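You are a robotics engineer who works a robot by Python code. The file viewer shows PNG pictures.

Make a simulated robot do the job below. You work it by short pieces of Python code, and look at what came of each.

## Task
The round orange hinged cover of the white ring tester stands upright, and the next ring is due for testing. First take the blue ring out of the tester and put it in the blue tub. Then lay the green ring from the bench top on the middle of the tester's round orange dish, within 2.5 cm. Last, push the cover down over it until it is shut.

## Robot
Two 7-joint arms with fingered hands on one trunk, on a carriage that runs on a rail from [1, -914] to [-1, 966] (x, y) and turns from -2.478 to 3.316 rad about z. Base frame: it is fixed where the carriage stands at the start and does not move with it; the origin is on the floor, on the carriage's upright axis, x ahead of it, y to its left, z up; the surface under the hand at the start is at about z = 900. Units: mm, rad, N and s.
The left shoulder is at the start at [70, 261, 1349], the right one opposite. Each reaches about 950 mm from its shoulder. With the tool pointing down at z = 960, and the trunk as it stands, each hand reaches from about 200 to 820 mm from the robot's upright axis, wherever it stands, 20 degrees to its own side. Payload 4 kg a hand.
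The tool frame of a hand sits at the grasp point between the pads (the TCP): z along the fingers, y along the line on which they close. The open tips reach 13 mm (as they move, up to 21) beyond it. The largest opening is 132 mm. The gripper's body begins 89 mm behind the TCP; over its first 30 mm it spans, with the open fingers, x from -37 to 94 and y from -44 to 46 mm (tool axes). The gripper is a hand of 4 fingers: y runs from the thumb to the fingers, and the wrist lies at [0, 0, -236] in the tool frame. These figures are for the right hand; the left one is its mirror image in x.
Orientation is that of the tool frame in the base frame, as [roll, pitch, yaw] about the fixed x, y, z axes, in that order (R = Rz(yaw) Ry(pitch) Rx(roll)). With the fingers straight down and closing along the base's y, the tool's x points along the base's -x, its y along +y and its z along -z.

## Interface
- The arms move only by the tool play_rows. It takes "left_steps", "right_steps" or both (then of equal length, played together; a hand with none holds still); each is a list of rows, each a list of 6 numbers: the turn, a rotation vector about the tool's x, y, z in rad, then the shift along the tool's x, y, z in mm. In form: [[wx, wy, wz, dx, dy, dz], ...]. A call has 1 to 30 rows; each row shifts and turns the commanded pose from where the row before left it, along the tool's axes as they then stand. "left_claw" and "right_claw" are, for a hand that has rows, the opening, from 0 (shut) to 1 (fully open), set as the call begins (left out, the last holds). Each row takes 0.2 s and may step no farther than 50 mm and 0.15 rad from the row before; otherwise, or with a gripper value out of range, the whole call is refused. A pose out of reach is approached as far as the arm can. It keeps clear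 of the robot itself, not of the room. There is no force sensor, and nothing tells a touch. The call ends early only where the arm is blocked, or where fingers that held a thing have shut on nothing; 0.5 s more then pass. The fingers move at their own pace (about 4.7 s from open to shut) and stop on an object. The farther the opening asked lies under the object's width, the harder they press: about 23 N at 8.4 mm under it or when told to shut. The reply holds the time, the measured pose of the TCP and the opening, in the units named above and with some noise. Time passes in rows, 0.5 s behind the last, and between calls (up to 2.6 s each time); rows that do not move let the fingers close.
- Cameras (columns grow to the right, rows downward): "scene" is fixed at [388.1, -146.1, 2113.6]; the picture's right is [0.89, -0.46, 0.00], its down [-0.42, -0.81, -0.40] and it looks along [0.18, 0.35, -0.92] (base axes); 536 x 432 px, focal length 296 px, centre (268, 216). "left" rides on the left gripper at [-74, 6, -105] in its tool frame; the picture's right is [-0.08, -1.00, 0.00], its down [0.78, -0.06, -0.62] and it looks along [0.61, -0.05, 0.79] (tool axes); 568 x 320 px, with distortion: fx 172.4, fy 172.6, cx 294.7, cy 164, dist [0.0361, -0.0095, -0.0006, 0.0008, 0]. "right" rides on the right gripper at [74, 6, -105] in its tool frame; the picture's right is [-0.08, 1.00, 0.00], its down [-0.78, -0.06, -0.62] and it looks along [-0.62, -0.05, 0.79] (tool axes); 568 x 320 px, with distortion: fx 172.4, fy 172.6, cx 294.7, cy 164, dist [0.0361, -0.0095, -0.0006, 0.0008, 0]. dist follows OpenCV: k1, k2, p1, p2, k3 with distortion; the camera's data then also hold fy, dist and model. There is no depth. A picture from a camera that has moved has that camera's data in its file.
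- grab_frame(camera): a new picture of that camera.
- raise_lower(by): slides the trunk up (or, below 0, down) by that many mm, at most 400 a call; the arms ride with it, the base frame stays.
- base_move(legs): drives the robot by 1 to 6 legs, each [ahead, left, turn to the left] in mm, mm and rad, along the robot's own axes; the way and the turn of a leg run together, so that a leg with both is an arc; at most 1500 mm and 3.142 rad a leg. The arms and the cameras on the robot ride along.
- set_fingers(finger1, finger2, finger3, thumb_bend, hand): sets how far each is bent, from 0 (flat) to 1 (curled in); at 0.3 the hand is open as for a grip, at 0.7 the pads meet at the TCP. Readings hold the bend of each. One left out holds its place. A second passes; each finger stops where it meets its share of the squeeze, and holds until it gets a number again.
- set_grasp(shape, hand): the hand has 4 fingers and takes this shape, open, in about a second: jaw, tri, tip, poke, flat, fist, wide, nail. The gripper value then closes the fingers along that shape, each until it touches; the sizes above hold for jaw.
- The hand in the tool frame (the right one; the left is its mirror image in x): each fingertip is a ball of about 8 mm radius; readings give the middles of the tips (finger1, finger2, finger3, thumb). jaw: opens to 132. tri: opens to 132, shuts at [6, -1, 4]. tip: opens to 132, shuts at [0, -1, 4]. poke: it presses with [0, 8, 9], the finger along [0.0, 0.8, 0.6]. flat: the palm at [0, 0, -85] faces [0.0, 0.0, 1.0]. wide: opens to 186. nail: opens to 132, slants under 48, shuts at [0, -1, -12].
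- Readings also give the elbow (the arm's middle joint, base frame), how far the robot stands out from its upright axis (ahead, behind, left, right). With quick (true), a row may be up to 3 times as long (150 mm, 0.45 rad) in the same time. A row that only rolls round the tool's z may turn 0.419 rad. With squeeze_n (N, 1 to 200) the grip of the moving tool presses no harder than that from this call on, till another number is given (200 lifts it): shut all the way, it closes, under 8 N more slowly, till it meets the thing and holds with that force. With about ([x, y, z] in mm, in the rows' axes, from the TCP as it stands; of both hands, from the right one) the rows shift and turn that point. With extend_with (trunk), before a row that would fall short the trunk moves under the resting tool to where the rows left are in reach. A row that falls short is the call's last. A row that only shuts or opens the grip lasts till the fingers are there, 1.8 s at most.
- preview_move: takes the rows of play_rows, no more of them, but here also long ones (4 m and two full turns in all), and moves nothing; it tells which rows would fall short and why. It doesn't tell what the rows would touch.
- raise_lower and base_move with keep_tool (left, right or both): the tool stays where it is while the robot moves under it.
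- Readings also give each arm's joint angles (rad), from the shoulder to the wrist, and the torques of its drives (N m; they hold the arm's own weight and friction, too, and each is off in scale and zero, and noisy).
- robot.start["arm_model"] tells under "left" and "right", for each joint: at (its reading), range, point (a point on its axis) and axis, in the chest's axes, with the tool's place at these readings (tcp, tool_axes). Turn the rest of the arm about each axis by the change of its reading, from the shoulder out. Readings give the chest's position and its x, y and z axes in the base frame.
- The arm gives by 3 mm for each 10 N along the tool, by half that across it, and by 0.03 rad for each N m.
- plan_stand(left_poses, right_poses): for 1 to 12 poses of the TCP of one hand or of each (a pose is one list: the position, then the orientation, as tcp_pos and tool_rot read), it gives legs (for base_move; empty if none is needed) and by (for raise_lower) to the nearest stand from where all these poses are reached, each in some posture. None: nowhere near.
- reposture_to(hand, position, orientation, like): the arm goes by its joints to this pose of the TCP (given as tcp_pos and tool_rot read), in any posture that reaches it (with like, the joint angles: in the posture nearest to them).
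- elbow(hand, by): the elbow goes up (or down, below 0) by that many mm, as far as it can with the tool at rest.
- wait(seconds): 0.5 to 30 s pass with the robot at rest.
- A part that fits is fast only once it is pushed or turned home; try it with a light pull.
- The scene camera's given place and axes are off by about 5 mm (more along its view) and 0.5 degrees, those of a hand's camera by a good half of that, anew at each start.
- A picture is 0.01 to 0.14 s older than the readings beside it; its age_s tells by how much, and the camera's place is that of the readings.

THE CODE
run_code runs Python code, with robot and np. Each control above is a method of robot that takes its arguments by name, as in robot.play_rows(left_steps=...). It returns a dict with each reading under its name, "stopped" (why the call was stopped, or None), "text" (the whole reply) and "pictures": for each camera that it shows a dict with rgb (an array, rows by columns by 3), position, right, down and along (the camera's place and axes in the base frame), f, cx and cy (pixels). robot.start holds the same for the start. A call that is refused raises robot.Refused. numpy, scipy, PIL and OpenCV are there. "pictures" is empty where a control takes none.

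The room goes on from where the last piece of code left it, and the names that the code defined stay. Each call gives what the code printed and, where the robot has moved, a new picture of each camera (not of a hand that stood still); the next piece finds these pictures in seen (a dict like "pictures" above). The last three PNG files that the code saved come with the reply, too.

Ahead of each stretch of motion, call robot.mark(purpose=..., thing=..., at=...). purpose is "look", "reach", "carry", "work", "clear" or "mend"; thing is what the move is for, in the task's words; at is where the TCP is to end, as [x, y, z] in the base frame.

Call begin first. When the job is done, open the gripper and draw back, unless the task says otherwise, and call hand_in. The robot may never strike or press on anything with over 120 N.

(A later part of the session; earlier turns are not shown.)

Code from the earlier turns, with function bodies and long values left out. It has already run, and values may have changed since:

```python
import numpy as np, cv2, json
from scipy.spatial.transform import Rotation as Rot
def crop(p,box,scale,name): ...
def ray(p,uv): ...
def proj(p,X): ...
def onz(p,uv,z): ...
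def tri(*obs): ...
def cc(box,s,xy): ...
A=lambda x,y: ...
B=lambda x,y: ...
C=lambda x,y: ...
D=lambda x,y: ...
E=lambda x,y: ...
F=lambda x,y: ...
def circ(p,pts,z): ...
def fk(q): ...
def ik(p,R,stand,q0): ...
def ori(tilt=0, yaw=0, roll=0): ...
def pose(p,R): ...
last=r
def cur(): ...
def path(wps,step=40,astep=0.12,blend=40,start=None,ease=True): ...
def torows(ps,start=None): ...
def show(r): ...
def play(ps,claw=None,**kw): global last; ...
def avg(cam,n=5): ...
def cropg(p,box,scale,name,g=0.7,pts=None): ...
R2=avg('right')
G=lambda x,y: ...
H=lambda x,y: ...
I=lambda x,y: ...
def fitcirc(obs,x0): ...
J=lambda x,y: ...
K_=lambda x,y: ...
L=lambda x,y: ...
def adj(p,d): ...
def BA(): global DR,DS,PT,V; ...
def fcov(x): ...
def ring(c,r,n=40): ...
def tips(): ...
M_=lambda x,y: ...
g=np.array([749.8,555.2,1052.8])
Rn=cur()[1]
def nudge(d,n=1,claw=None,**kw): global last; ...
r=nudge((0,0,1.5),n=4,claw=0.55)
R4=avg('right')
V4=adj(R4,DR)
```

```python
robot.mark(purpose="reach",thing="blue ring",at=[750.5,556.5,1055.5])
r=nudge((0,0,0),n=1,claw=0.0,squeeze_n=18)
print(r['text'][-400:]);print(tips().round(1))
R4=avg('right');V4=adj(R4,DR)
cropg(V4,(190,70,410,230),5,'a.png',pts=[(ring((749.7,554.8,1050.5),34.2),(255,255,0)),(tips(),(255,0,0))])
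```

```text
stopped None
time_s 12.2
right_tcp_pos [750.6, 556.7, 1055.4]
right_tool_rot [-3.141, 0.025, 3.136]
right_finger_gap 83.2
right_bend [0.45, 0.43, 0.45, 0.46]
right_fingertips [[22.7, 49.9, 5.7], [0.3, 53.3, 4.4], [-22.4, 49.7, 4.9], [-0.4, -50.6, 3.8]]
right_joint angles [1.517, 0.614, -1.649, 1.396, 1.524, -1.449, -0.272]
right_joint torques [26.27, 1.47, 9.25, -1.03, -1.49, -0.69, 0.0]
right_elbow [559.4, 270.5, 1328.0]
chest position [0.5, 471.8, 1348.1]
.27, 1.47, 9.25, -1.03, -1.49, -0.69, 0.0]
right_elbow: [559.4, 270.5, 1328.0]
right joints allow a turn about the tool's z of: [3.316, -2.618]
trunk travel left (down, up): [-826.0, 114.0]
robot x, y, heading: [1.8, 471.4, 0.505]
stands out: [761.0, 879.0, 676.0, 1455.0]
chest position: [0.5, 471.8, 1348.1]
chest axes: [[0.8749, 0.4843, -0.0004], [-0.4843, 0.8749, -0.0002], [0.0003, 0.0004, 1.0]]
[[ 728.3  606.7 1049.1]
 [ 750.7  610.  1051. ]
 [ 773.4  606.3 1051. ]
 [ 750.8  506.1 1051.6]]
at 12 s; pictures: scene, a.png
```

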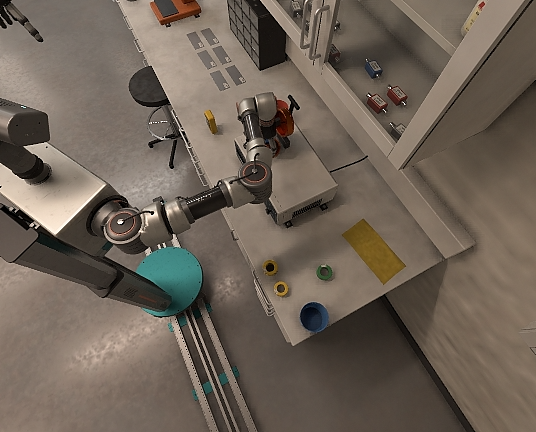

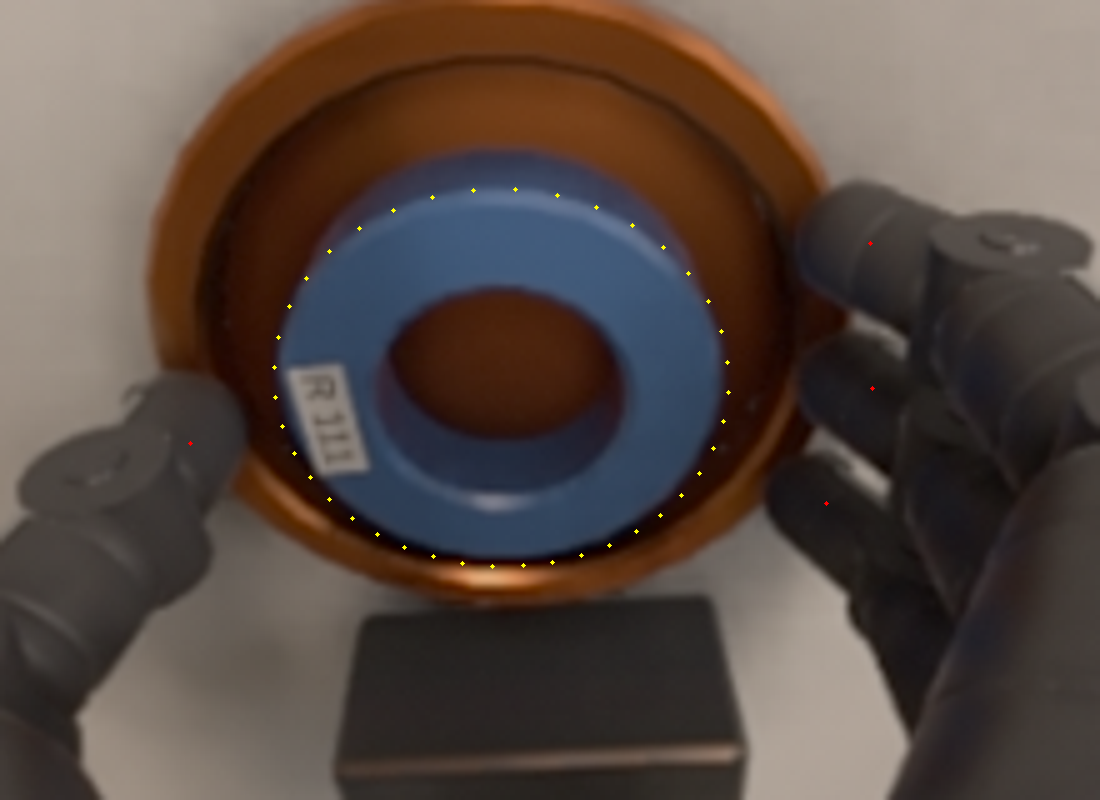

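```python
def rows_base(ds,claw=None,**kw):
    global last
    R=cur()[1];rows=[[0,0,0]+[float(v) for v in R.T@np.array(d,float)] for d in ds]
    a=dict(right_steps=rows,**kw)
    if claw is not None:a['right_claw']=claw
    last=robot.play_rows(**a);show(last);return last
robot.mark(purpose="mend",thing="blue ring",at=[750,556,1056.5])
r=rows_base([(0,0,.6),(0,0,.6)]+[(0,0,0)]*5,claw=0.0,squeeze_n=18)
print(tips().round(1))
R4=avg('right');V4=adj(R4,DR)
cropg(V4,(190,70,410,230),5,'a.png')
```

```text
stopped None
time_s 13.7
right_tcp_pos [750.6, 556.7, 1055.4]
right_tool_rot [-3.141, 0.025, 3.136]
right_finger_gap 83.1
right_bend [0.45, 0.43, 0.45, 0.46]
right_fingertips [[22.7, 49.9, 5.7], [0.3, 53.3, 4.4], [-22.4, 49.7, 4.9], [-0.4, -50.6, 3.8]]
right_joint angles [1.517, 0.614, -1.649, 1.396, 1.524, -1.449, -0.272]
right_joint torques [26.28, 1.99, 9.49, -0.98, -1.61, -0.67, -0.03]
right_elbow [559.4, 270.5, 1328.0]
chest position [0.6, 472.0, 1348.1]
[[ 728.3  606.7 1049.1]
 [ 750.7  610.  1051. ]
 [ 773.4  606.3 1051. ]
 [ 750.8  506.1 1051.6]]
at 14 s; pictures: scene, a.png
```

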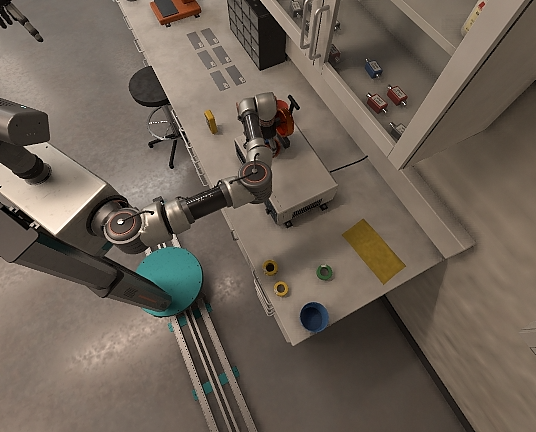

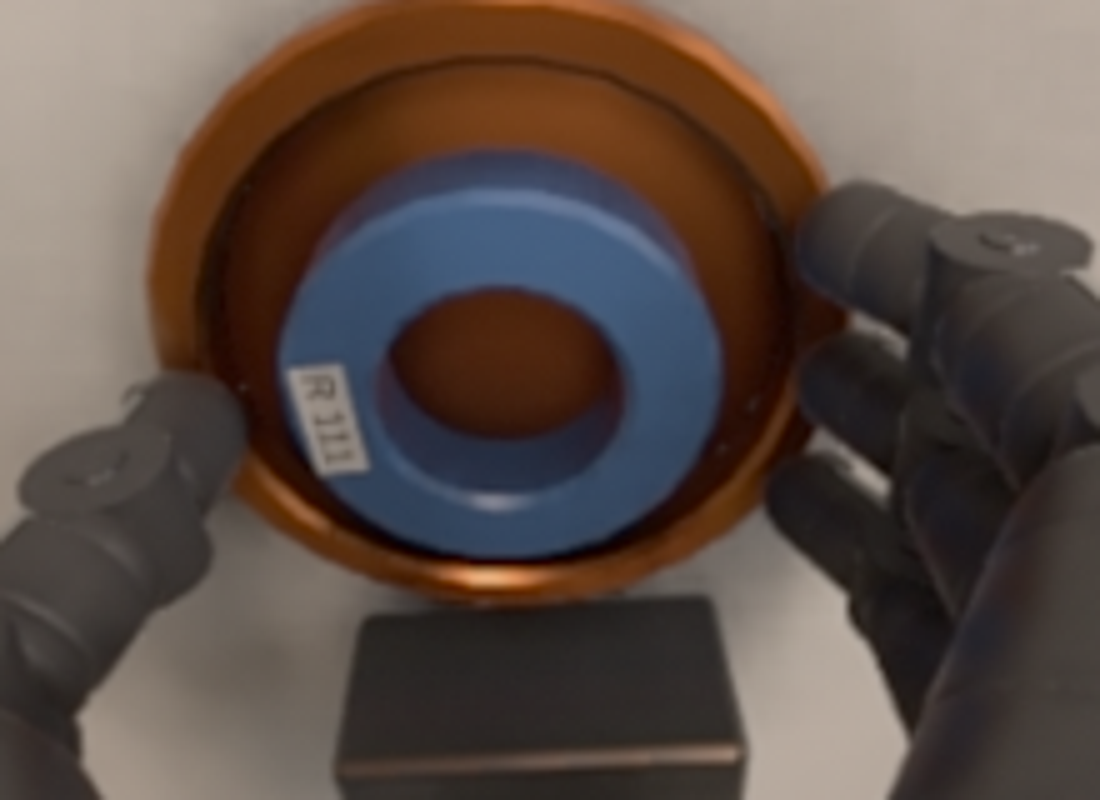

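```python
for dz in (0,.25,.5,.75):
    x=robot.preview_move(right_steps=[[0,0,0,0,0,-dz]]);print(dz,x['text'])
print(x.keys())
print(last['text'])
```

```text
0 every row is in reach
right fingertips at the last pose, as now bent (base frame): [[727.0, 605.0, 1052.0], [750.0, 608.0, 1052.0], [773.0, 605.0, 1053.0], [750.0, 504.0, 1054.0]]
0.25 every row is in reach
right fingertips at the last pose, as now bent (base frame): [[727.0, 605.0, 1052.0], [750.0, 608.0, 1053.0], [773.0, 605.0, 1053.0], [750.0, 504.0, 1054.0]]
0.5 every row is in reach
right fingertips at the last pose, as now bent (base frame): [[727.0, 605.0, 1052.0], [750.0, 608.0, 1053.0], [773.0, 605.0, 1054.0], [750.0, 504.0, 1054.0]]
0.75 every row is in reach
right fingertips at the last pose, as now bent (base frame): [[727.0, 605.0, 1053.0], [750.0, 608.0, 1053.0], [773.0, 605.0, 1054.0], [750.0, 504.0, 1055.0]]
dict_keys(['stopped', 'text', 'every row is in reach', 'right fingertips at the last pose, as now bent (base frame)', 'pictures'])
time_s: 13.7
left_tcp_pos: [115.8, 1052.1, 1463.5]
left_tool_rot: [3.141, 0.001, -2.637]
left_finger_gap: 132.0
left_shape: jaw
left_bend: [0.3, 0.3, 0.3, 0.3]
left_fingertips: [[-23.1, 74.0, 5.1], [0.2, 74.2, 4.7], [22.7, 73.5, 5.8], [-0.1, -76.9, 3.9]]
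left_joint angles: [0.112, 2.318, 0.157, 1.578, -0.805, 1.792, -1.456]
left_joint torques: [7.82, 10.05, 5.64, -5.34, 0.85, 0.0, 0.18]
left_elbow: [-196.4, 970.7, 1608.1]
right_tcp_pos: [750.6, 556.7, 1055.4]
right_tool_rot: [-3.141, 0.025, 3.136]
right_finger_gap: 83.1
right_shape: jaw
right_bend: [0.45, 0.43, 0.45, 0.46]
right_fingertips: [[22.7, 49.9, 5.7], [0.3, 53.3, 4.4], [-22.4, 49.7, 4.9], [-0.4, -50.6, 3.8]]
right_joint angles: [1.517, 0.614, -1.649, 1.396, 1.524, -1.449, -0.272]
right_joint torques: [26.28, 1.99, 9.49, -0.98, -1.61, -0.67, -0.03]
right_elbow: [559.4, 270.5, 1328.0]
right joints allow a turn about the tool's z of: [3.316, -2.618]
trunk travel left (down, up): [-826.0, 114.0]
robot x, y, heading: [1.8, 471.4, 0.505]
stands out: [761.0, 879.0, 676.0, 1455.0]
chest position: [0.6, 472.0, 1348.1]
chest axes: [[0.8749, 0.4844, -0.0005], [-0.4844, 0.8749, -0.0003], [0.0003, 0.0005, 1.0]]
at 14 s; pictures: scene
```

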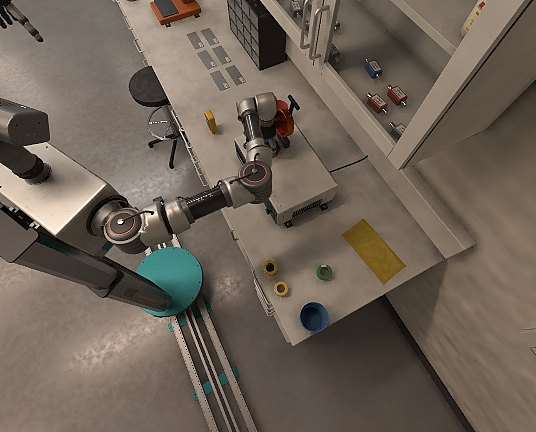

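```python
robot.mark(purpose="mend",thing="blue ring",at=[749.5,554.8,1057.5])
r=rows_base([(0,0,0)],claw=0.68)
print(tips().round(1))
R5=avg('right');V5=adj(R5,DR)
cropg(V5,(190,70,410,230),5,'a.png',pts=[(ring((749.7,554.8,1050.5),34.2),(255,255,0)),(tips(),(255,0,0))])
# finger joints in the tool frame
camT=adj(dict(R5,position=np.array([74,6,-105.]),right=cur()[1].T@R5['right'],down=cur()[1].T@R5['down'],along=cur()[1].T@R5['along']),DR)
def onx(p,uv,x):
    o,d=ray(p,uv);return (o+d*(x-o[0])/d[0]).round(1)
for gap,a,b,c,d in [(132,(416,117),(426,153),(178,164),(177,201)),(100,(401,118),(437,156),(194,165),(161,208)),(83,(392,119),(434,156),(209,163),(164,207))]:
    print(gap,onx(camT,a,33),onx(camT,b,33),onx(camT,c,11),onx(camT,d,11))
```

```text
stopped None
time_s 14.9
right_tcp_pos [749.2, 555.3, 1058.1]
right_tool_rot [-3.134, 0.027, 3.138]
right_finger_gap 89.3
right_bend [0.43, 0.43, 0.43, 0.43]
right_fingertips [[23.4, 52.2, 4.7], [0.3, 53.3, 4.4], [-22.8, 52.9, 4.6], [-0.2, -53.4, 4.3]]
right_joint angles [1.52, 0.614, -1.649, 1.4, 1.522, -1.456, -0.269]
right_joint torques [24.52, -0.51, 8.95, -0.09, -0.78, 0.06, 0.02]
right_elbow [558.3, 267.5, 1328.8]
chest position [0.2, 471.6, 1348.1]
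[[ 726.1  607.5 1052.4]
 [ 749.2  608.6 1053.3]
 [ 772.3  608.1 1053.7]
 [ 749.3  501.9 1054.2]]
132 [ 33.   64.5 -23.8] [ 33.   52.4 -53.2] [ 11.  -71.9 -17.9] [ 11.  -55.5 -49.1]
100 [ 33.   57.6 -23.5] [ 33.   54.8 -55.4] [ 11.  -60.5 -20.2] [ 11.  -61.2 -52.8]
83 [ 33.   53.3 -23.7] [ 33.   53.9 -55.3] [ 11.  -51.3 -19.2] [ 11.  -60.  -52.3]
at 15 s; pictures: scene, right, a.png
```

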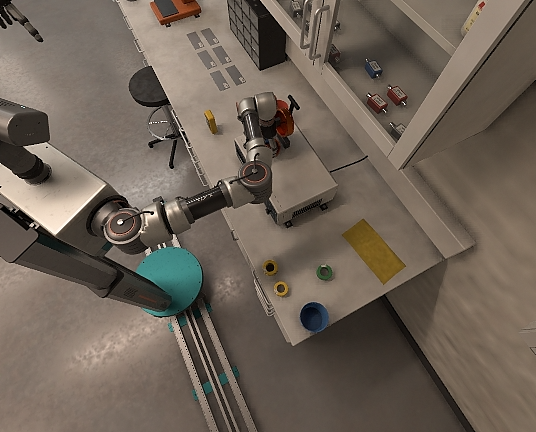

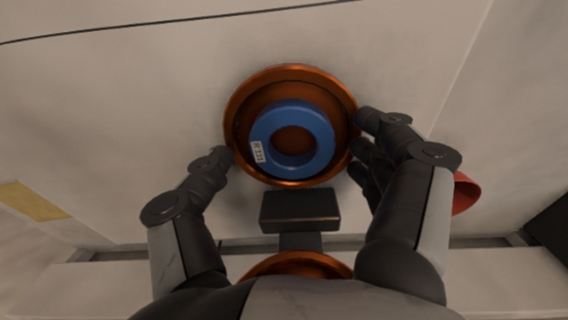

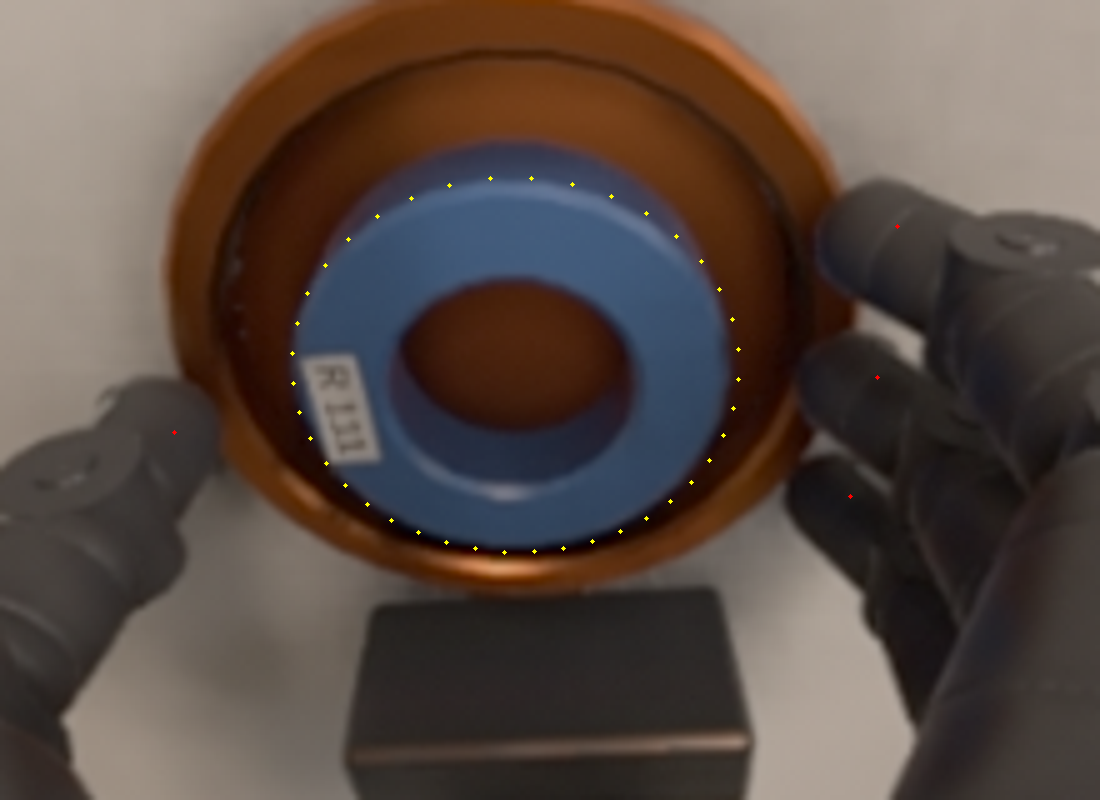

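```python
cropg(R4,(205,55,395,205),7,'a.png',g=0.5)
cropg(R2,(340,95,420,195),11,'b.png',g=0.6,pts=None)
cropg(R2,(175,135,245,200),12,'c.png',g=0.6,pts=None)
q=np.array(last['right_joint angles']);p0,R0_,o=fk(q)
Jm=np.zeros((6,7))
for i in range(7):
    d=q.copy();d[i]+=1e-5;p,R,_=fk(d);Jm[:3,i]=(p-p0)/1e-2;Jm[3:,i]=Rot.from_matrix(R@R0_.T).as_rotvec()/1e-5
Rc=Rot.from_euler('z',.505).as_matrix()
t0=np.array([24.4,-0.1,8.9,0.05,-0.82,0.12,0.02])
for t in ([21.44, 1.57, 7.04, -0.73, -0.91, -0.55, 0.01],[24.23, 2.25, 8.23, -0.61, -1.29, -0.57, 0.06],[26.27, 1.7, 9.4, -1.0, -1.55, -0.68, -0.02]):
    Fv,res,_,_=np.linalg.lstsq(Jm[:3].T,np.array(t)-t0,rcond=None);print((Rc@Fv).round(1),res)
```

```text
[ 0.7 -2.6 -4.2] [0.09333289]
[ 0.4 -3.7  0.5] [0.11322576]
[ 1.1 -2.8  3.3] [0.10977751]
at 15 s; pictures: a.png, b.png, c.png
```

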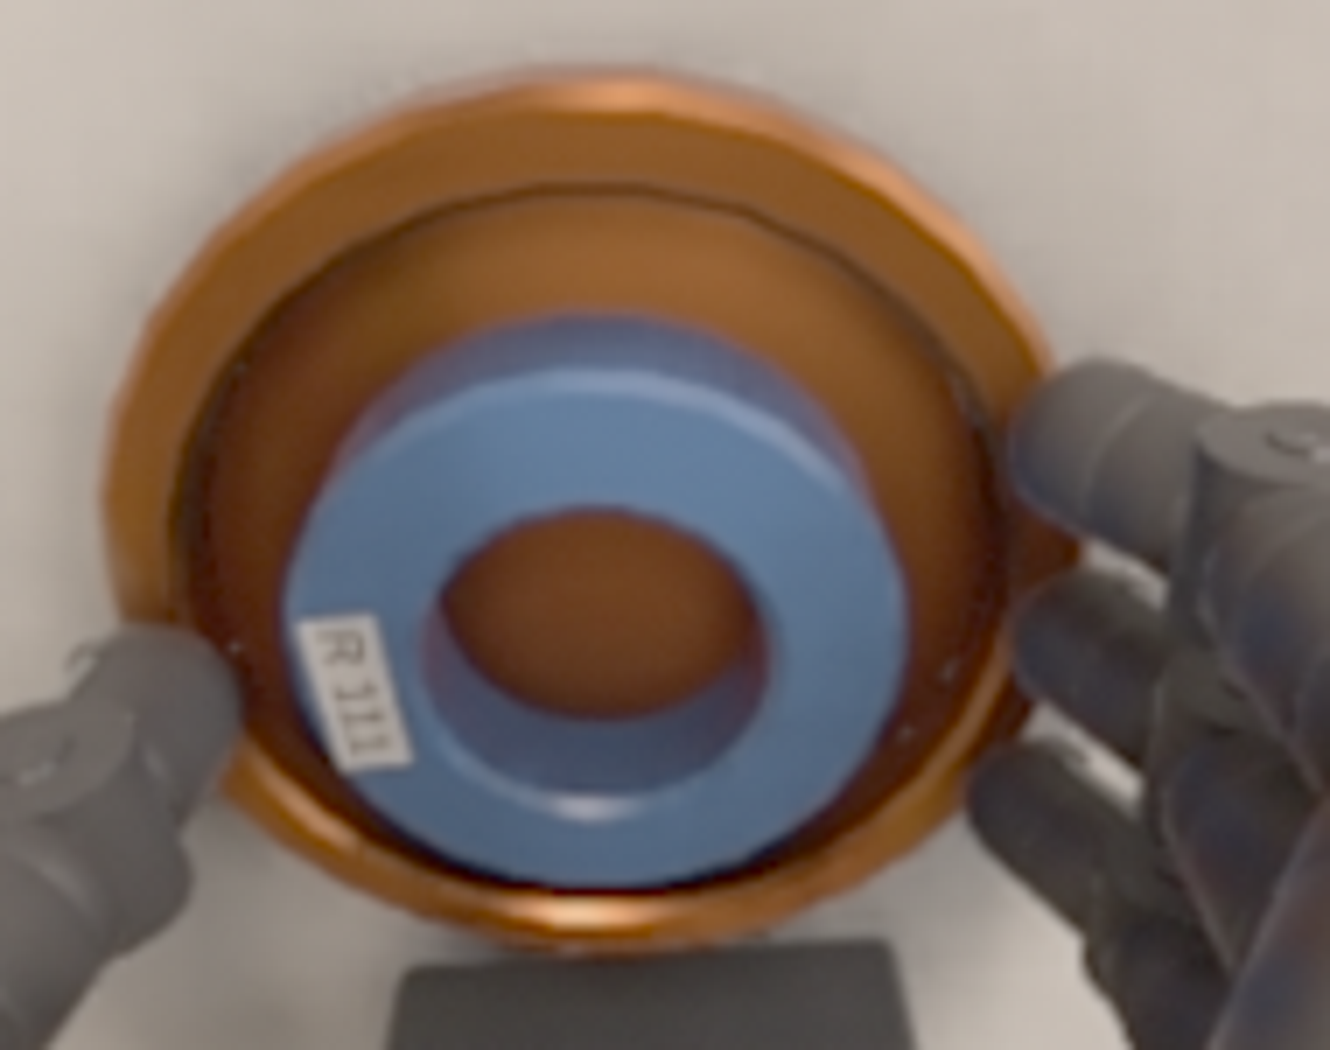

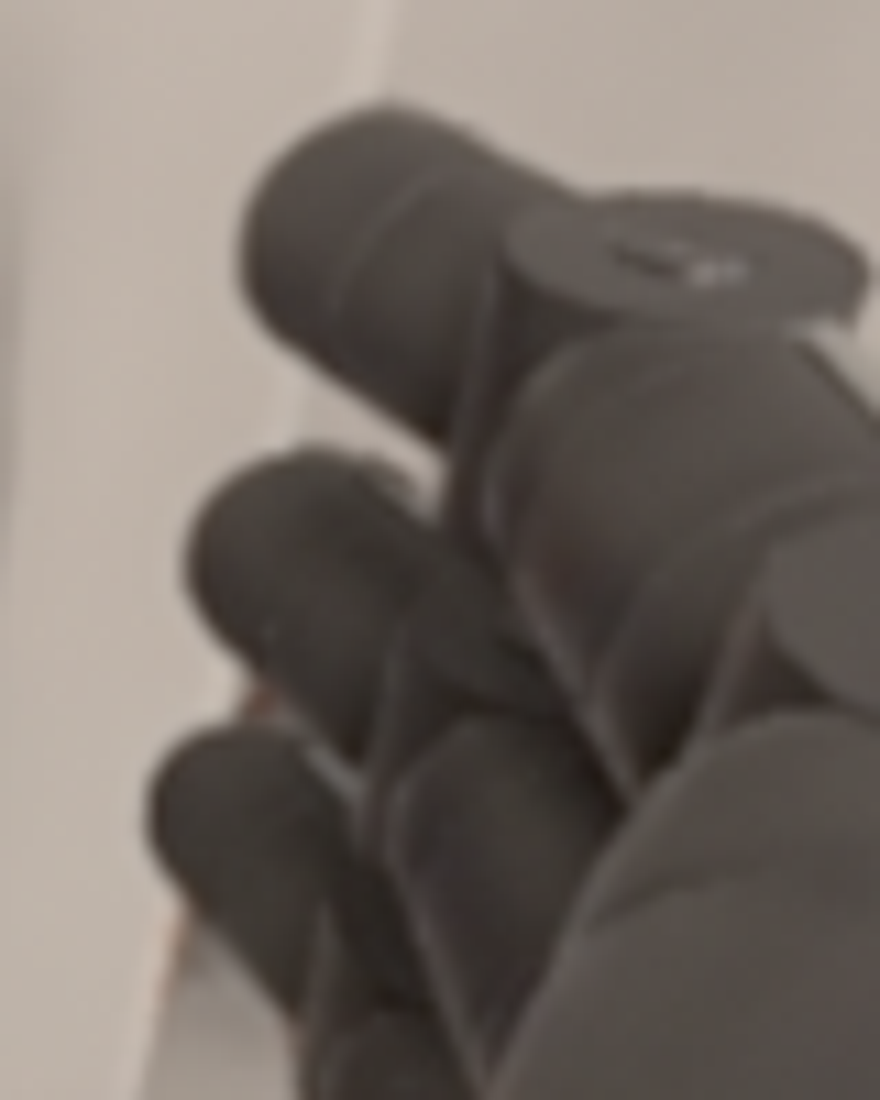

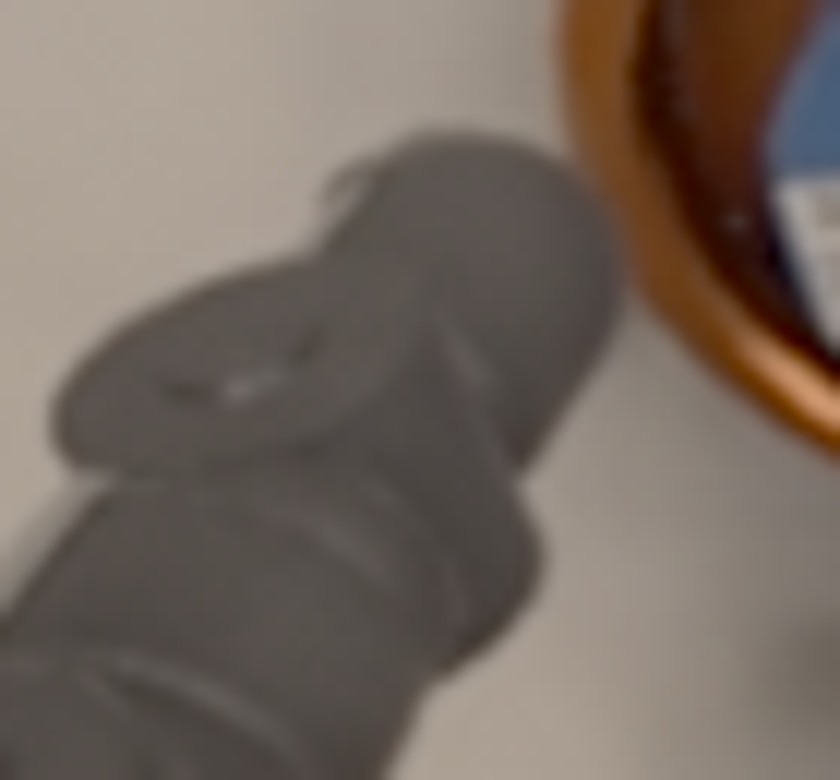

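```python
camN=dict(R5,position=np.array([74,6,-105.]),right=np.array([-0.0775,0.997,0.0]),down=np.array([-0.785,-0.0615,-0.6162]),along=np.array([-0.6144,-0.0472,0.7876]))
camT=adj(camN,DR)
N_=lambda x,y:cc((175,135),12,(x,y)); O_=lambda x,y:cc((340,95),11,(x,y))
for cam in (camN,camT):
    print('thumb ball',onx(cam,N_(480,268),0),'f',onx(cam,O_(378,240),23),onx(cam,O_(310,568),0),onx(cam,O_(250,822),-23))
    for x in (3,5,7): print(x,onx(cam,N_(325,195),x),onx(cam,N_(345,168),x),onx(cam,N_(385,158),x),'f2',onx(cam,O_(412,490),x),onx(cam,O_(370,455),x))
def force(t0):
    q=np.array(last['right_joint angles']);p0,_,_=fk(q);Jv=np.zeros((3,7))
    for i in range(7):
        d=q.copy();d[i]+=1e-5;Jv[:,i]=(fk(d)[0]-p0)/1e-2
    Fv,res,_,_=np.linalg.lstsq(Jv.T,np.array(last['right_joint torques'])-t0,rcond=None);return (Rc@Fv).round(1),res.round(2)
```

```text
thumb ball [  0.  -62.5   5.1] f [23.  55.5  7. ] [ 0.  55.4  6.2] [-23.   55.2   6.6]
3 [  3.  -73.7  10.4] [  3.  -73.8  13.7] [  3.  -71.4  14.7] f2 [ 3.  63.  10.4] [ 3.  62.  15.5]
5 [  5.  -71.5   7.2] [  5.  -71.5  10.3] [  5.  -69.3  11.3] f2 [ 5.  61.4  7.2] [ 5.  60.4 12.1]
7 [  7.  -69.2   3.9] [  7.  -69.3   7. ] [  7.  -67.1   7.9] f2 [ 7.  59.8  3.9] [ 7.  58.9  8.7]
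thumb ball [  0.  -60.5   3.3] f [23.  55.6  2.9] [ 0.  55.8  2.9] [-23.   55.7   3.8]
3 [  3.  -71.7   8.6] [  3.  -71.7  11.8] [  3.  -69.3  12.7] f2 [ 3.  63.2  6.9] [ 3.  62.2 11.9]
5 [  5.  -69.4   5.4] [  5.  -69.4   8.5] [  5.  -67.1   9.4] f2 [ 5.  61.6  3.7] [ 5.  60.6  8.5]
7 [  7.  -67.1   2.1] [  7.  -67.2   5.2] [  7. -65.   6.] f2 [ 7.  60.1  0.5] [ 7.  59.1  5.2]
at 15 s; pictures: none, as the robot has not moved
```

```python
robot.mark(purpose="mend",thing="blue ring",at=[749.4,555.3,1058])
last=robot.set_fingers(finger1=0.515,finger2=0.478,finger3=0.515,thumb_bend=0.48,hand='right');show(last)
print(tips().round(1),force(t0))
R6=avg('right');cropg(R6,(205,55,395,205),7,'a.png',g=0.5)
```

```text
stopped None
time_s 15.8
right_tcp_pos [749.1, 555.2, 1058.2]
right_tool_rot [-3.134, 0.027, 3.138]
right_finger_gap 74.6
right_bend [0.51, 0.47, 0.51, 0.47]
right_fingertips [[23.3, 39.9, 5.3], [0.4, 46.2, 5.1], [-23.1, 40.2, 5.1], [-0.1, -46.9, 3.8]]
right_joint angles [1.52, 0.614, -1.649, 1.4, 1.522, -1.456, -0.269]
right_joint torques [24.06, -0.21, 9.22, 0.04, -0.77, 0.09, 0.0]
right_elbow [558.3, 267.5, 1328.8]
chest position [0.2, 471.4, 1348.1]
[[ 726.1  595.1 1052. ]
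 [ 749.   601.4 1052.7]
 [ 772.5  595.3 1053.4]
 [ 749.1  508.3 1054.8]] (array([-0. ,  0.3, -0.3]), array([0.17]))
at 16 s; pictures: scene, right, a.png
```

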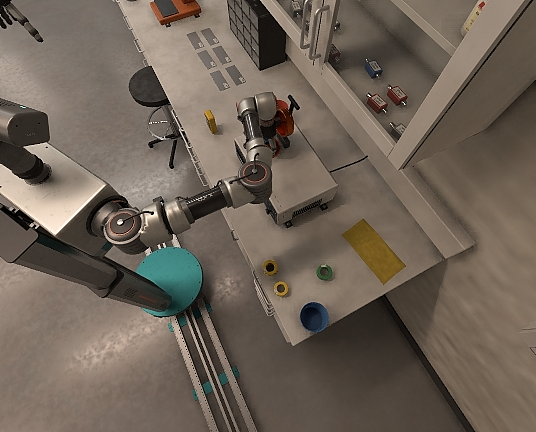

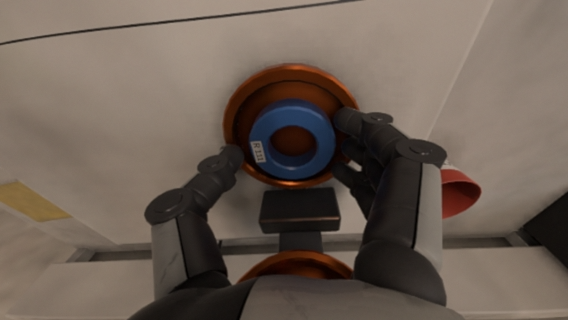

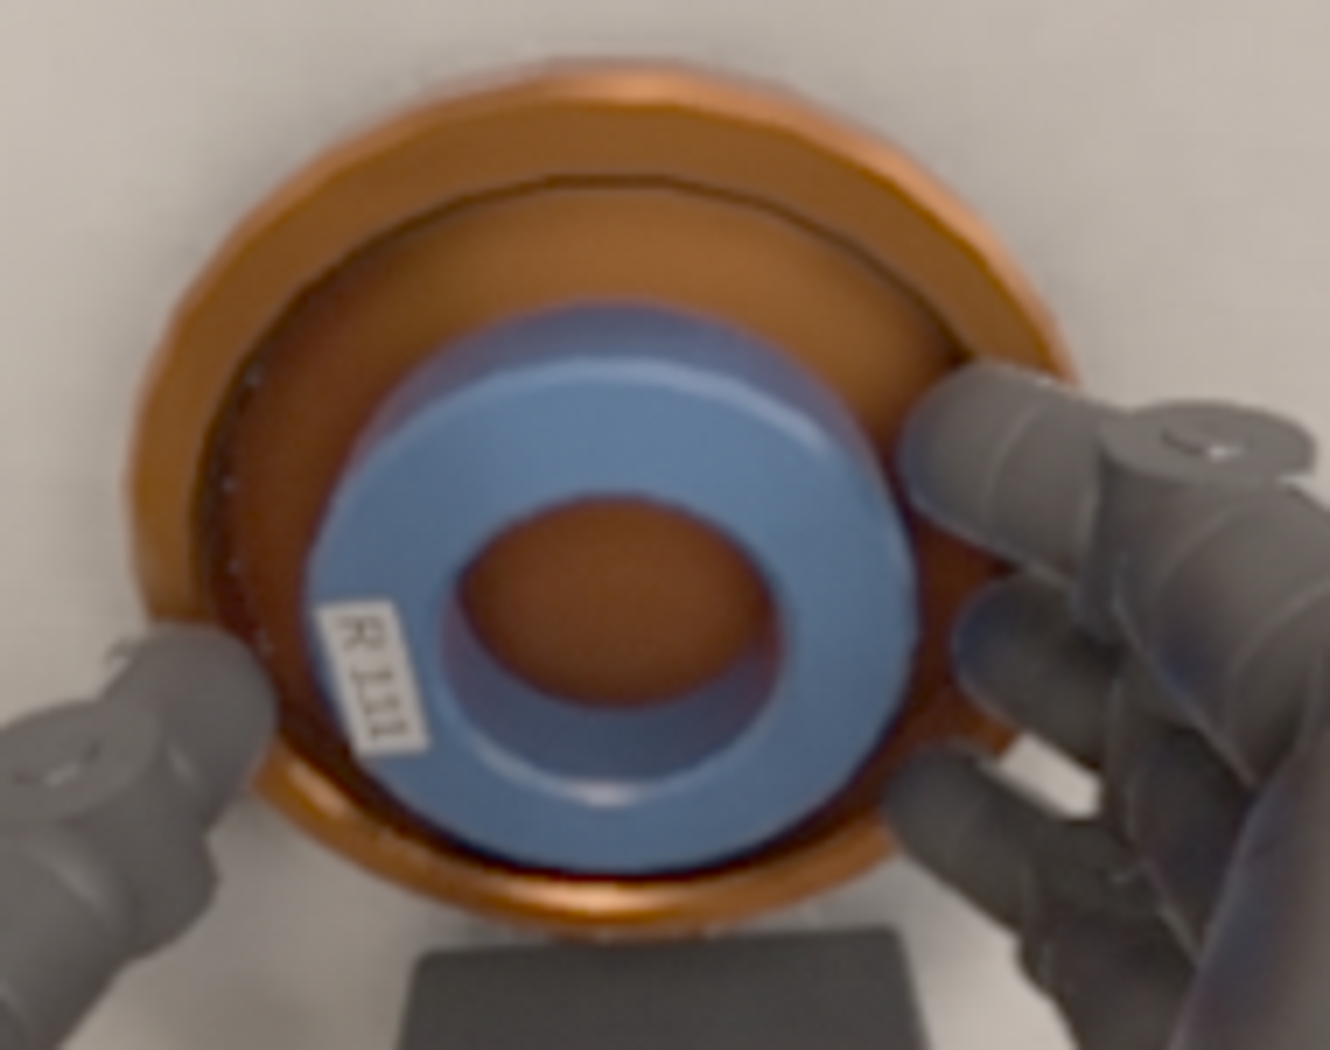

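```python
robot.mark(purpose="reach",thing="blue ring",at=[749.2,555.2,1054.5])
last=robot.set_fingers(finger1=0.529,finger2=0.493,finger3=0.531,thumb_bend=0.496,hand='right')
R=cur()[1]
last=robot.play_rows(right_steps=[[-0.012,0,0]+[float(v) for v in R.T@np.array([0,0,-3.6])],[0]*6,[0]*6]);show(last)
print(tips().round(1),force(t0))
R6=avg('right');cropg(R6,(205,55,395,205),7,'a.png',g=0.5)
```

```text
stopped None
time_s 17.7
right_tcp_pos [749.9, 555.5, 1056.6]
right_tool_rot [3.127, 0.022, 3.137]
right_finger_gap 70.5
right_bend [0.52, 0.49, 0.53, 0.49]
right_fingertips [[23.2, 38.1, 5.5], [0.5, 43.0, 4.9], [-23.5, 36.1, 5.6], [-0.1, -44.7, 4.8]]
right_joint angles [1.515, 0.623, -1.641, 1.398, 1.527, -1.442, -0.279]
right_joint torques [21.37, 0.72, 7.48, -0.07, -0.73, 0.08, -0.01]
right_elbow [562.8, 264.5, 1330.9]
chest position [-0.1, 470.3, 1347.4]
[[ 727.   593.8 1051.1]
 [ 749.7  598.6 1052.3]
 [ 773.7  591.6 1052. ]
 [ 749.9  510.9 1051.2]] (array([ 0.4, -0.9, -4.5]), array([0.25]))
at 18 s; pictures: scene, right, a.png
```

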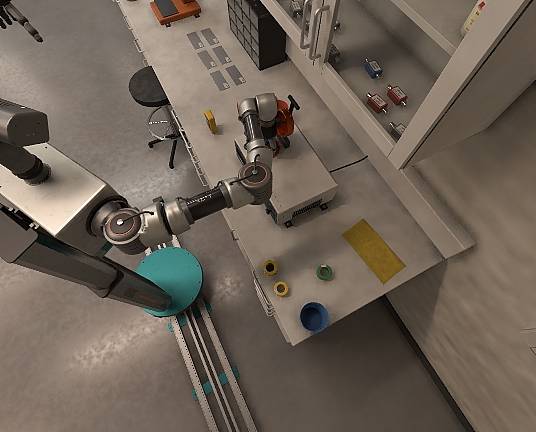

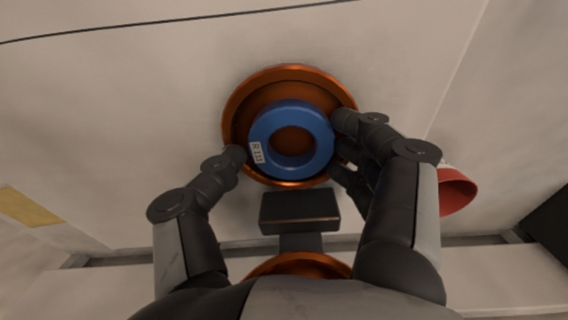

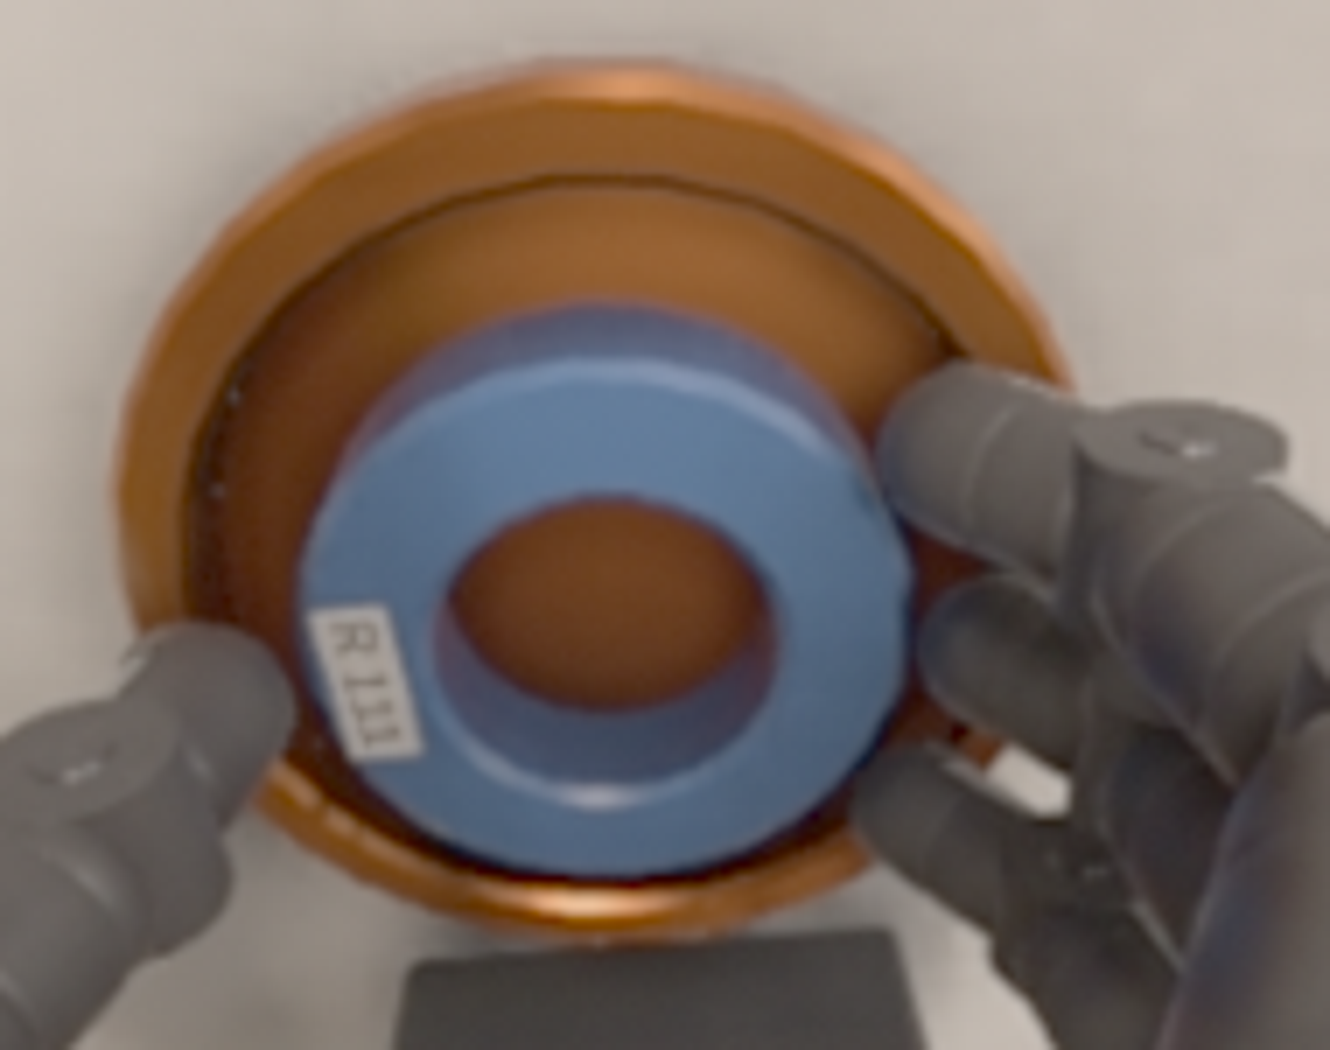

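```python
robot.mark(purpose="reach",thing="blue ring",at=[749.5,555.3,1056.8])
r=rows_base([(0,0,2.3)]+[(0,0,0)]*5,claw=0.0,squeeze_n=18)
print(tips().round(1),force(t0))
R6=avg('right');cropg(R6,(205,55,395,205),7,'a.png',g=0.5)
```

```text
stopped None
time_s 19.4
right_tcp_pos [749.6, 555.4, 1060.6]
right_tool_rot [3.131, 0.029, 3.136]
right_finger_gap 46.2
right_bend [0.58, 0.55, 0.59, 0.55]
right_fingertips [[23.5, 28.8, 4.9], [0.2, 32.5, 3.9], [-22.8, 27.2, 5.0], [-0.1, -32.1, 2.4]]
right_joint angles [1.52, 0.623, -1.641, 1.403, 1.525, -1.45, -0.274]
right_joint torques [18.61, 0.18, 6.21, 0.71, 0.13, -0.03, 0.0]
right_elbow [561.5, 263.8, 1331.3]
chest position [-0.2, 470.9, 1349.2]
[[ 726.4  584.4 1055.3]
 [ 749.7  587.9 1057. ]
 [ 772.7  582.5 1056.6]
 [ 749.6  523.3 1057.9]] (array([-2.1, -1. , -7.9]), array([0.35]))
at 19 s; pictures: scene, right, a.png
```

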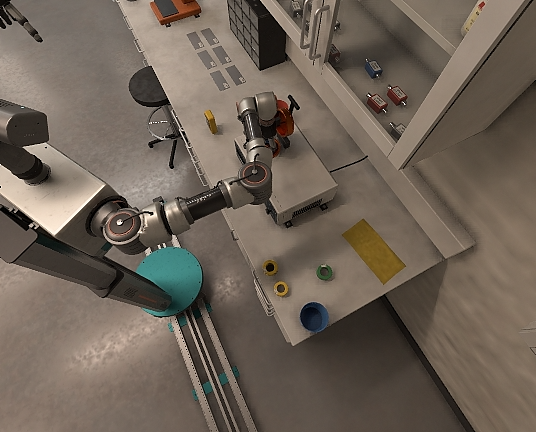

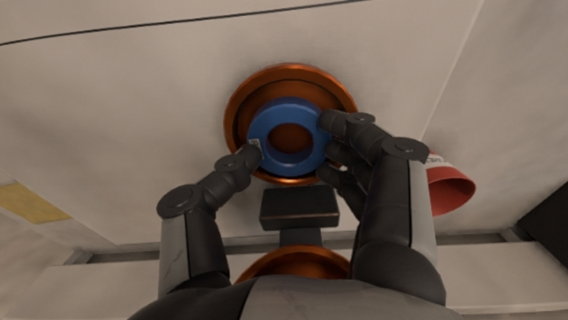

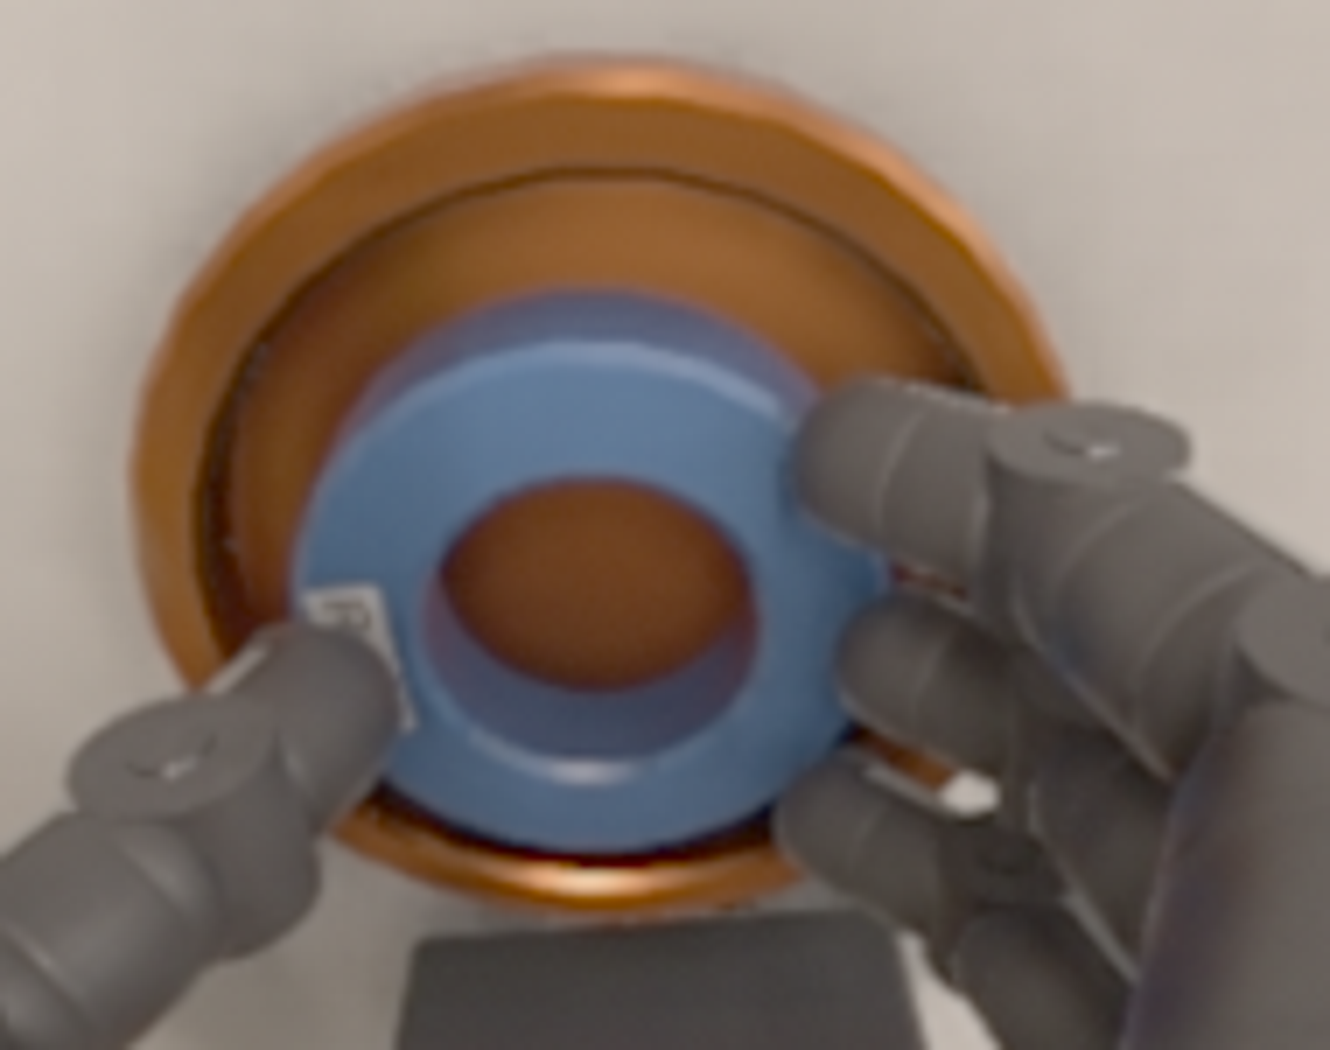

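```python
Q_=lambda x,y:cc((205,55),7,(x,y))
def camnow(p):
    t,R=cur();q=dict(p)
    q['position']=t+R@camT['position']
    for k in ('right','down','along'): q[k]=R@camT[k]
    return q
W=camnow(R6)
print('ring',circ(W,[Q_(293,580),Q_(590,342),Q_(890,590),Q_(590,853),Q_(380,420),Q_(770,400)],1048))
print('hole',circ(W,[Q_(422,620),Q_(590,474),Q_(762,625),Q_(588,765)],1048))
print('dish in',circ(W,[Q_(195,510),Q_(610,168),Q_(300,290),Q_(900,275),Q_(590,868),Q_(380,815),Q_(760,840)],1041))
print('dish out',circ(W,[Q_(138,480),Q_(610,92),Q_(260,215),Q_(960,225),Q_(590,905)],1041))
for z in (1033,1035,1037): print(z,onz(W,Q_(590,288),z).round(1),onz(W,Q_(590,690),z).round(1))
print(onx(camT,Q_(1090,445),33),onx(camT,(404,150),33),onx(camT,Q_(172,758),11),onx(camT,(179,200),11))
print(robot.preview_move(right_steps=[[0]*6])['text'])
```

```text
ring (array([750.7, 552.9]), np.float64(68.0))
hole (array([749.8, 552.9]), np.float64(39.1))
dish in (array([748.8, 554. ]), np.float64(92.5))
dish out (array([749.3, 554.6]), np.float64(106.4))
1033 [ 716.5  556.2 1033. ] [ 768.8  550.3 1033. ]
1035 [ 715.8  556.3 1035. ] [ 767.3  550.5 1035. ]
1037 [ 715.2  556.4 1037. ] [ 765.8  550.7 1037. ]
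[ 33.   39.  -19.2] [ 33.   46.2 -50.2] [ 11.  -38.2 -20.7] [ 11.  -54.8 -48.8]
every row is in reach
right fingertips at the last pose, as now bent (base frame): [[727.0, 584.0, 1051.0], [750.0, 588.0, 1053.0], [773.0, 582.0, 1052.0], [750.0, 523.0, 1054.0]]
at 19 s; pictures: scene
```

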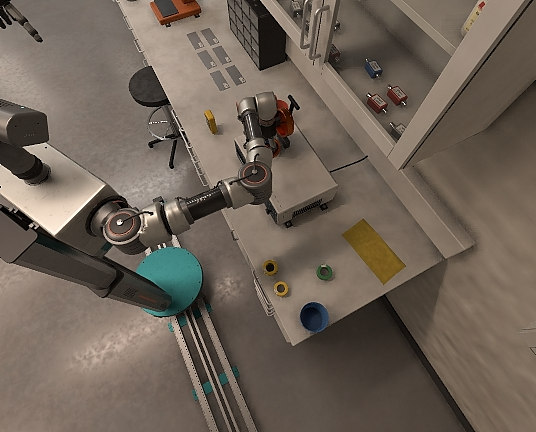

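```python
robot.mark(purpose="mend",thing="blue ring",at=[750,570,1067])
r=rows_base([(0,-2,0.5),(0,-3.5,0),(0,-3.5,0),(0,0,0),(0,0,6),(0,4,4),(0,12,0),(0,7,0)],claw=0.34)
print(tips().round(1),force(t0))
R7=avg('right');cropg(R7,(175,45,365,195),7,'a.png',g=0.5)
```

```text
stopped None
time_s 21.5
right_tcp_pos [749.1, 569.3, 1067.3]
right_tool_rot [3.132, 0.023, 3.137]
right_finger_gap 45.2
right_bend [0.57, 0.56, 0.57, 0.56]
right_fingertips [[22.6, 30.2, 5.0], [-0.6, 30.7, 4.4], [-23.7, 29.6, 5.2], [0.4, -31.6, 2.9]]
right_joint angles [1.524, 0.59, -1.627, 1.375, 1.529, -1.468, -0.271]
right_joint torques [23.82, -0.74, 9.04, -0.07, -0.85, 0.22, 0.0]
right_elbow [560.6, 274.2, 1332.7]
chest position [-0.4, 469.8, 1348.5]
[[ 726.8  599.6 1062.1]
 [ 749.9  600.  1063.2]
 [ 773.   598.8 1062.9]
 [ 748.6  537.7 1064.1]] (array([ 0.7,  1.3, -1.3]), array([0.15]))
at 21 s; pictures: scene, right, a.png
```

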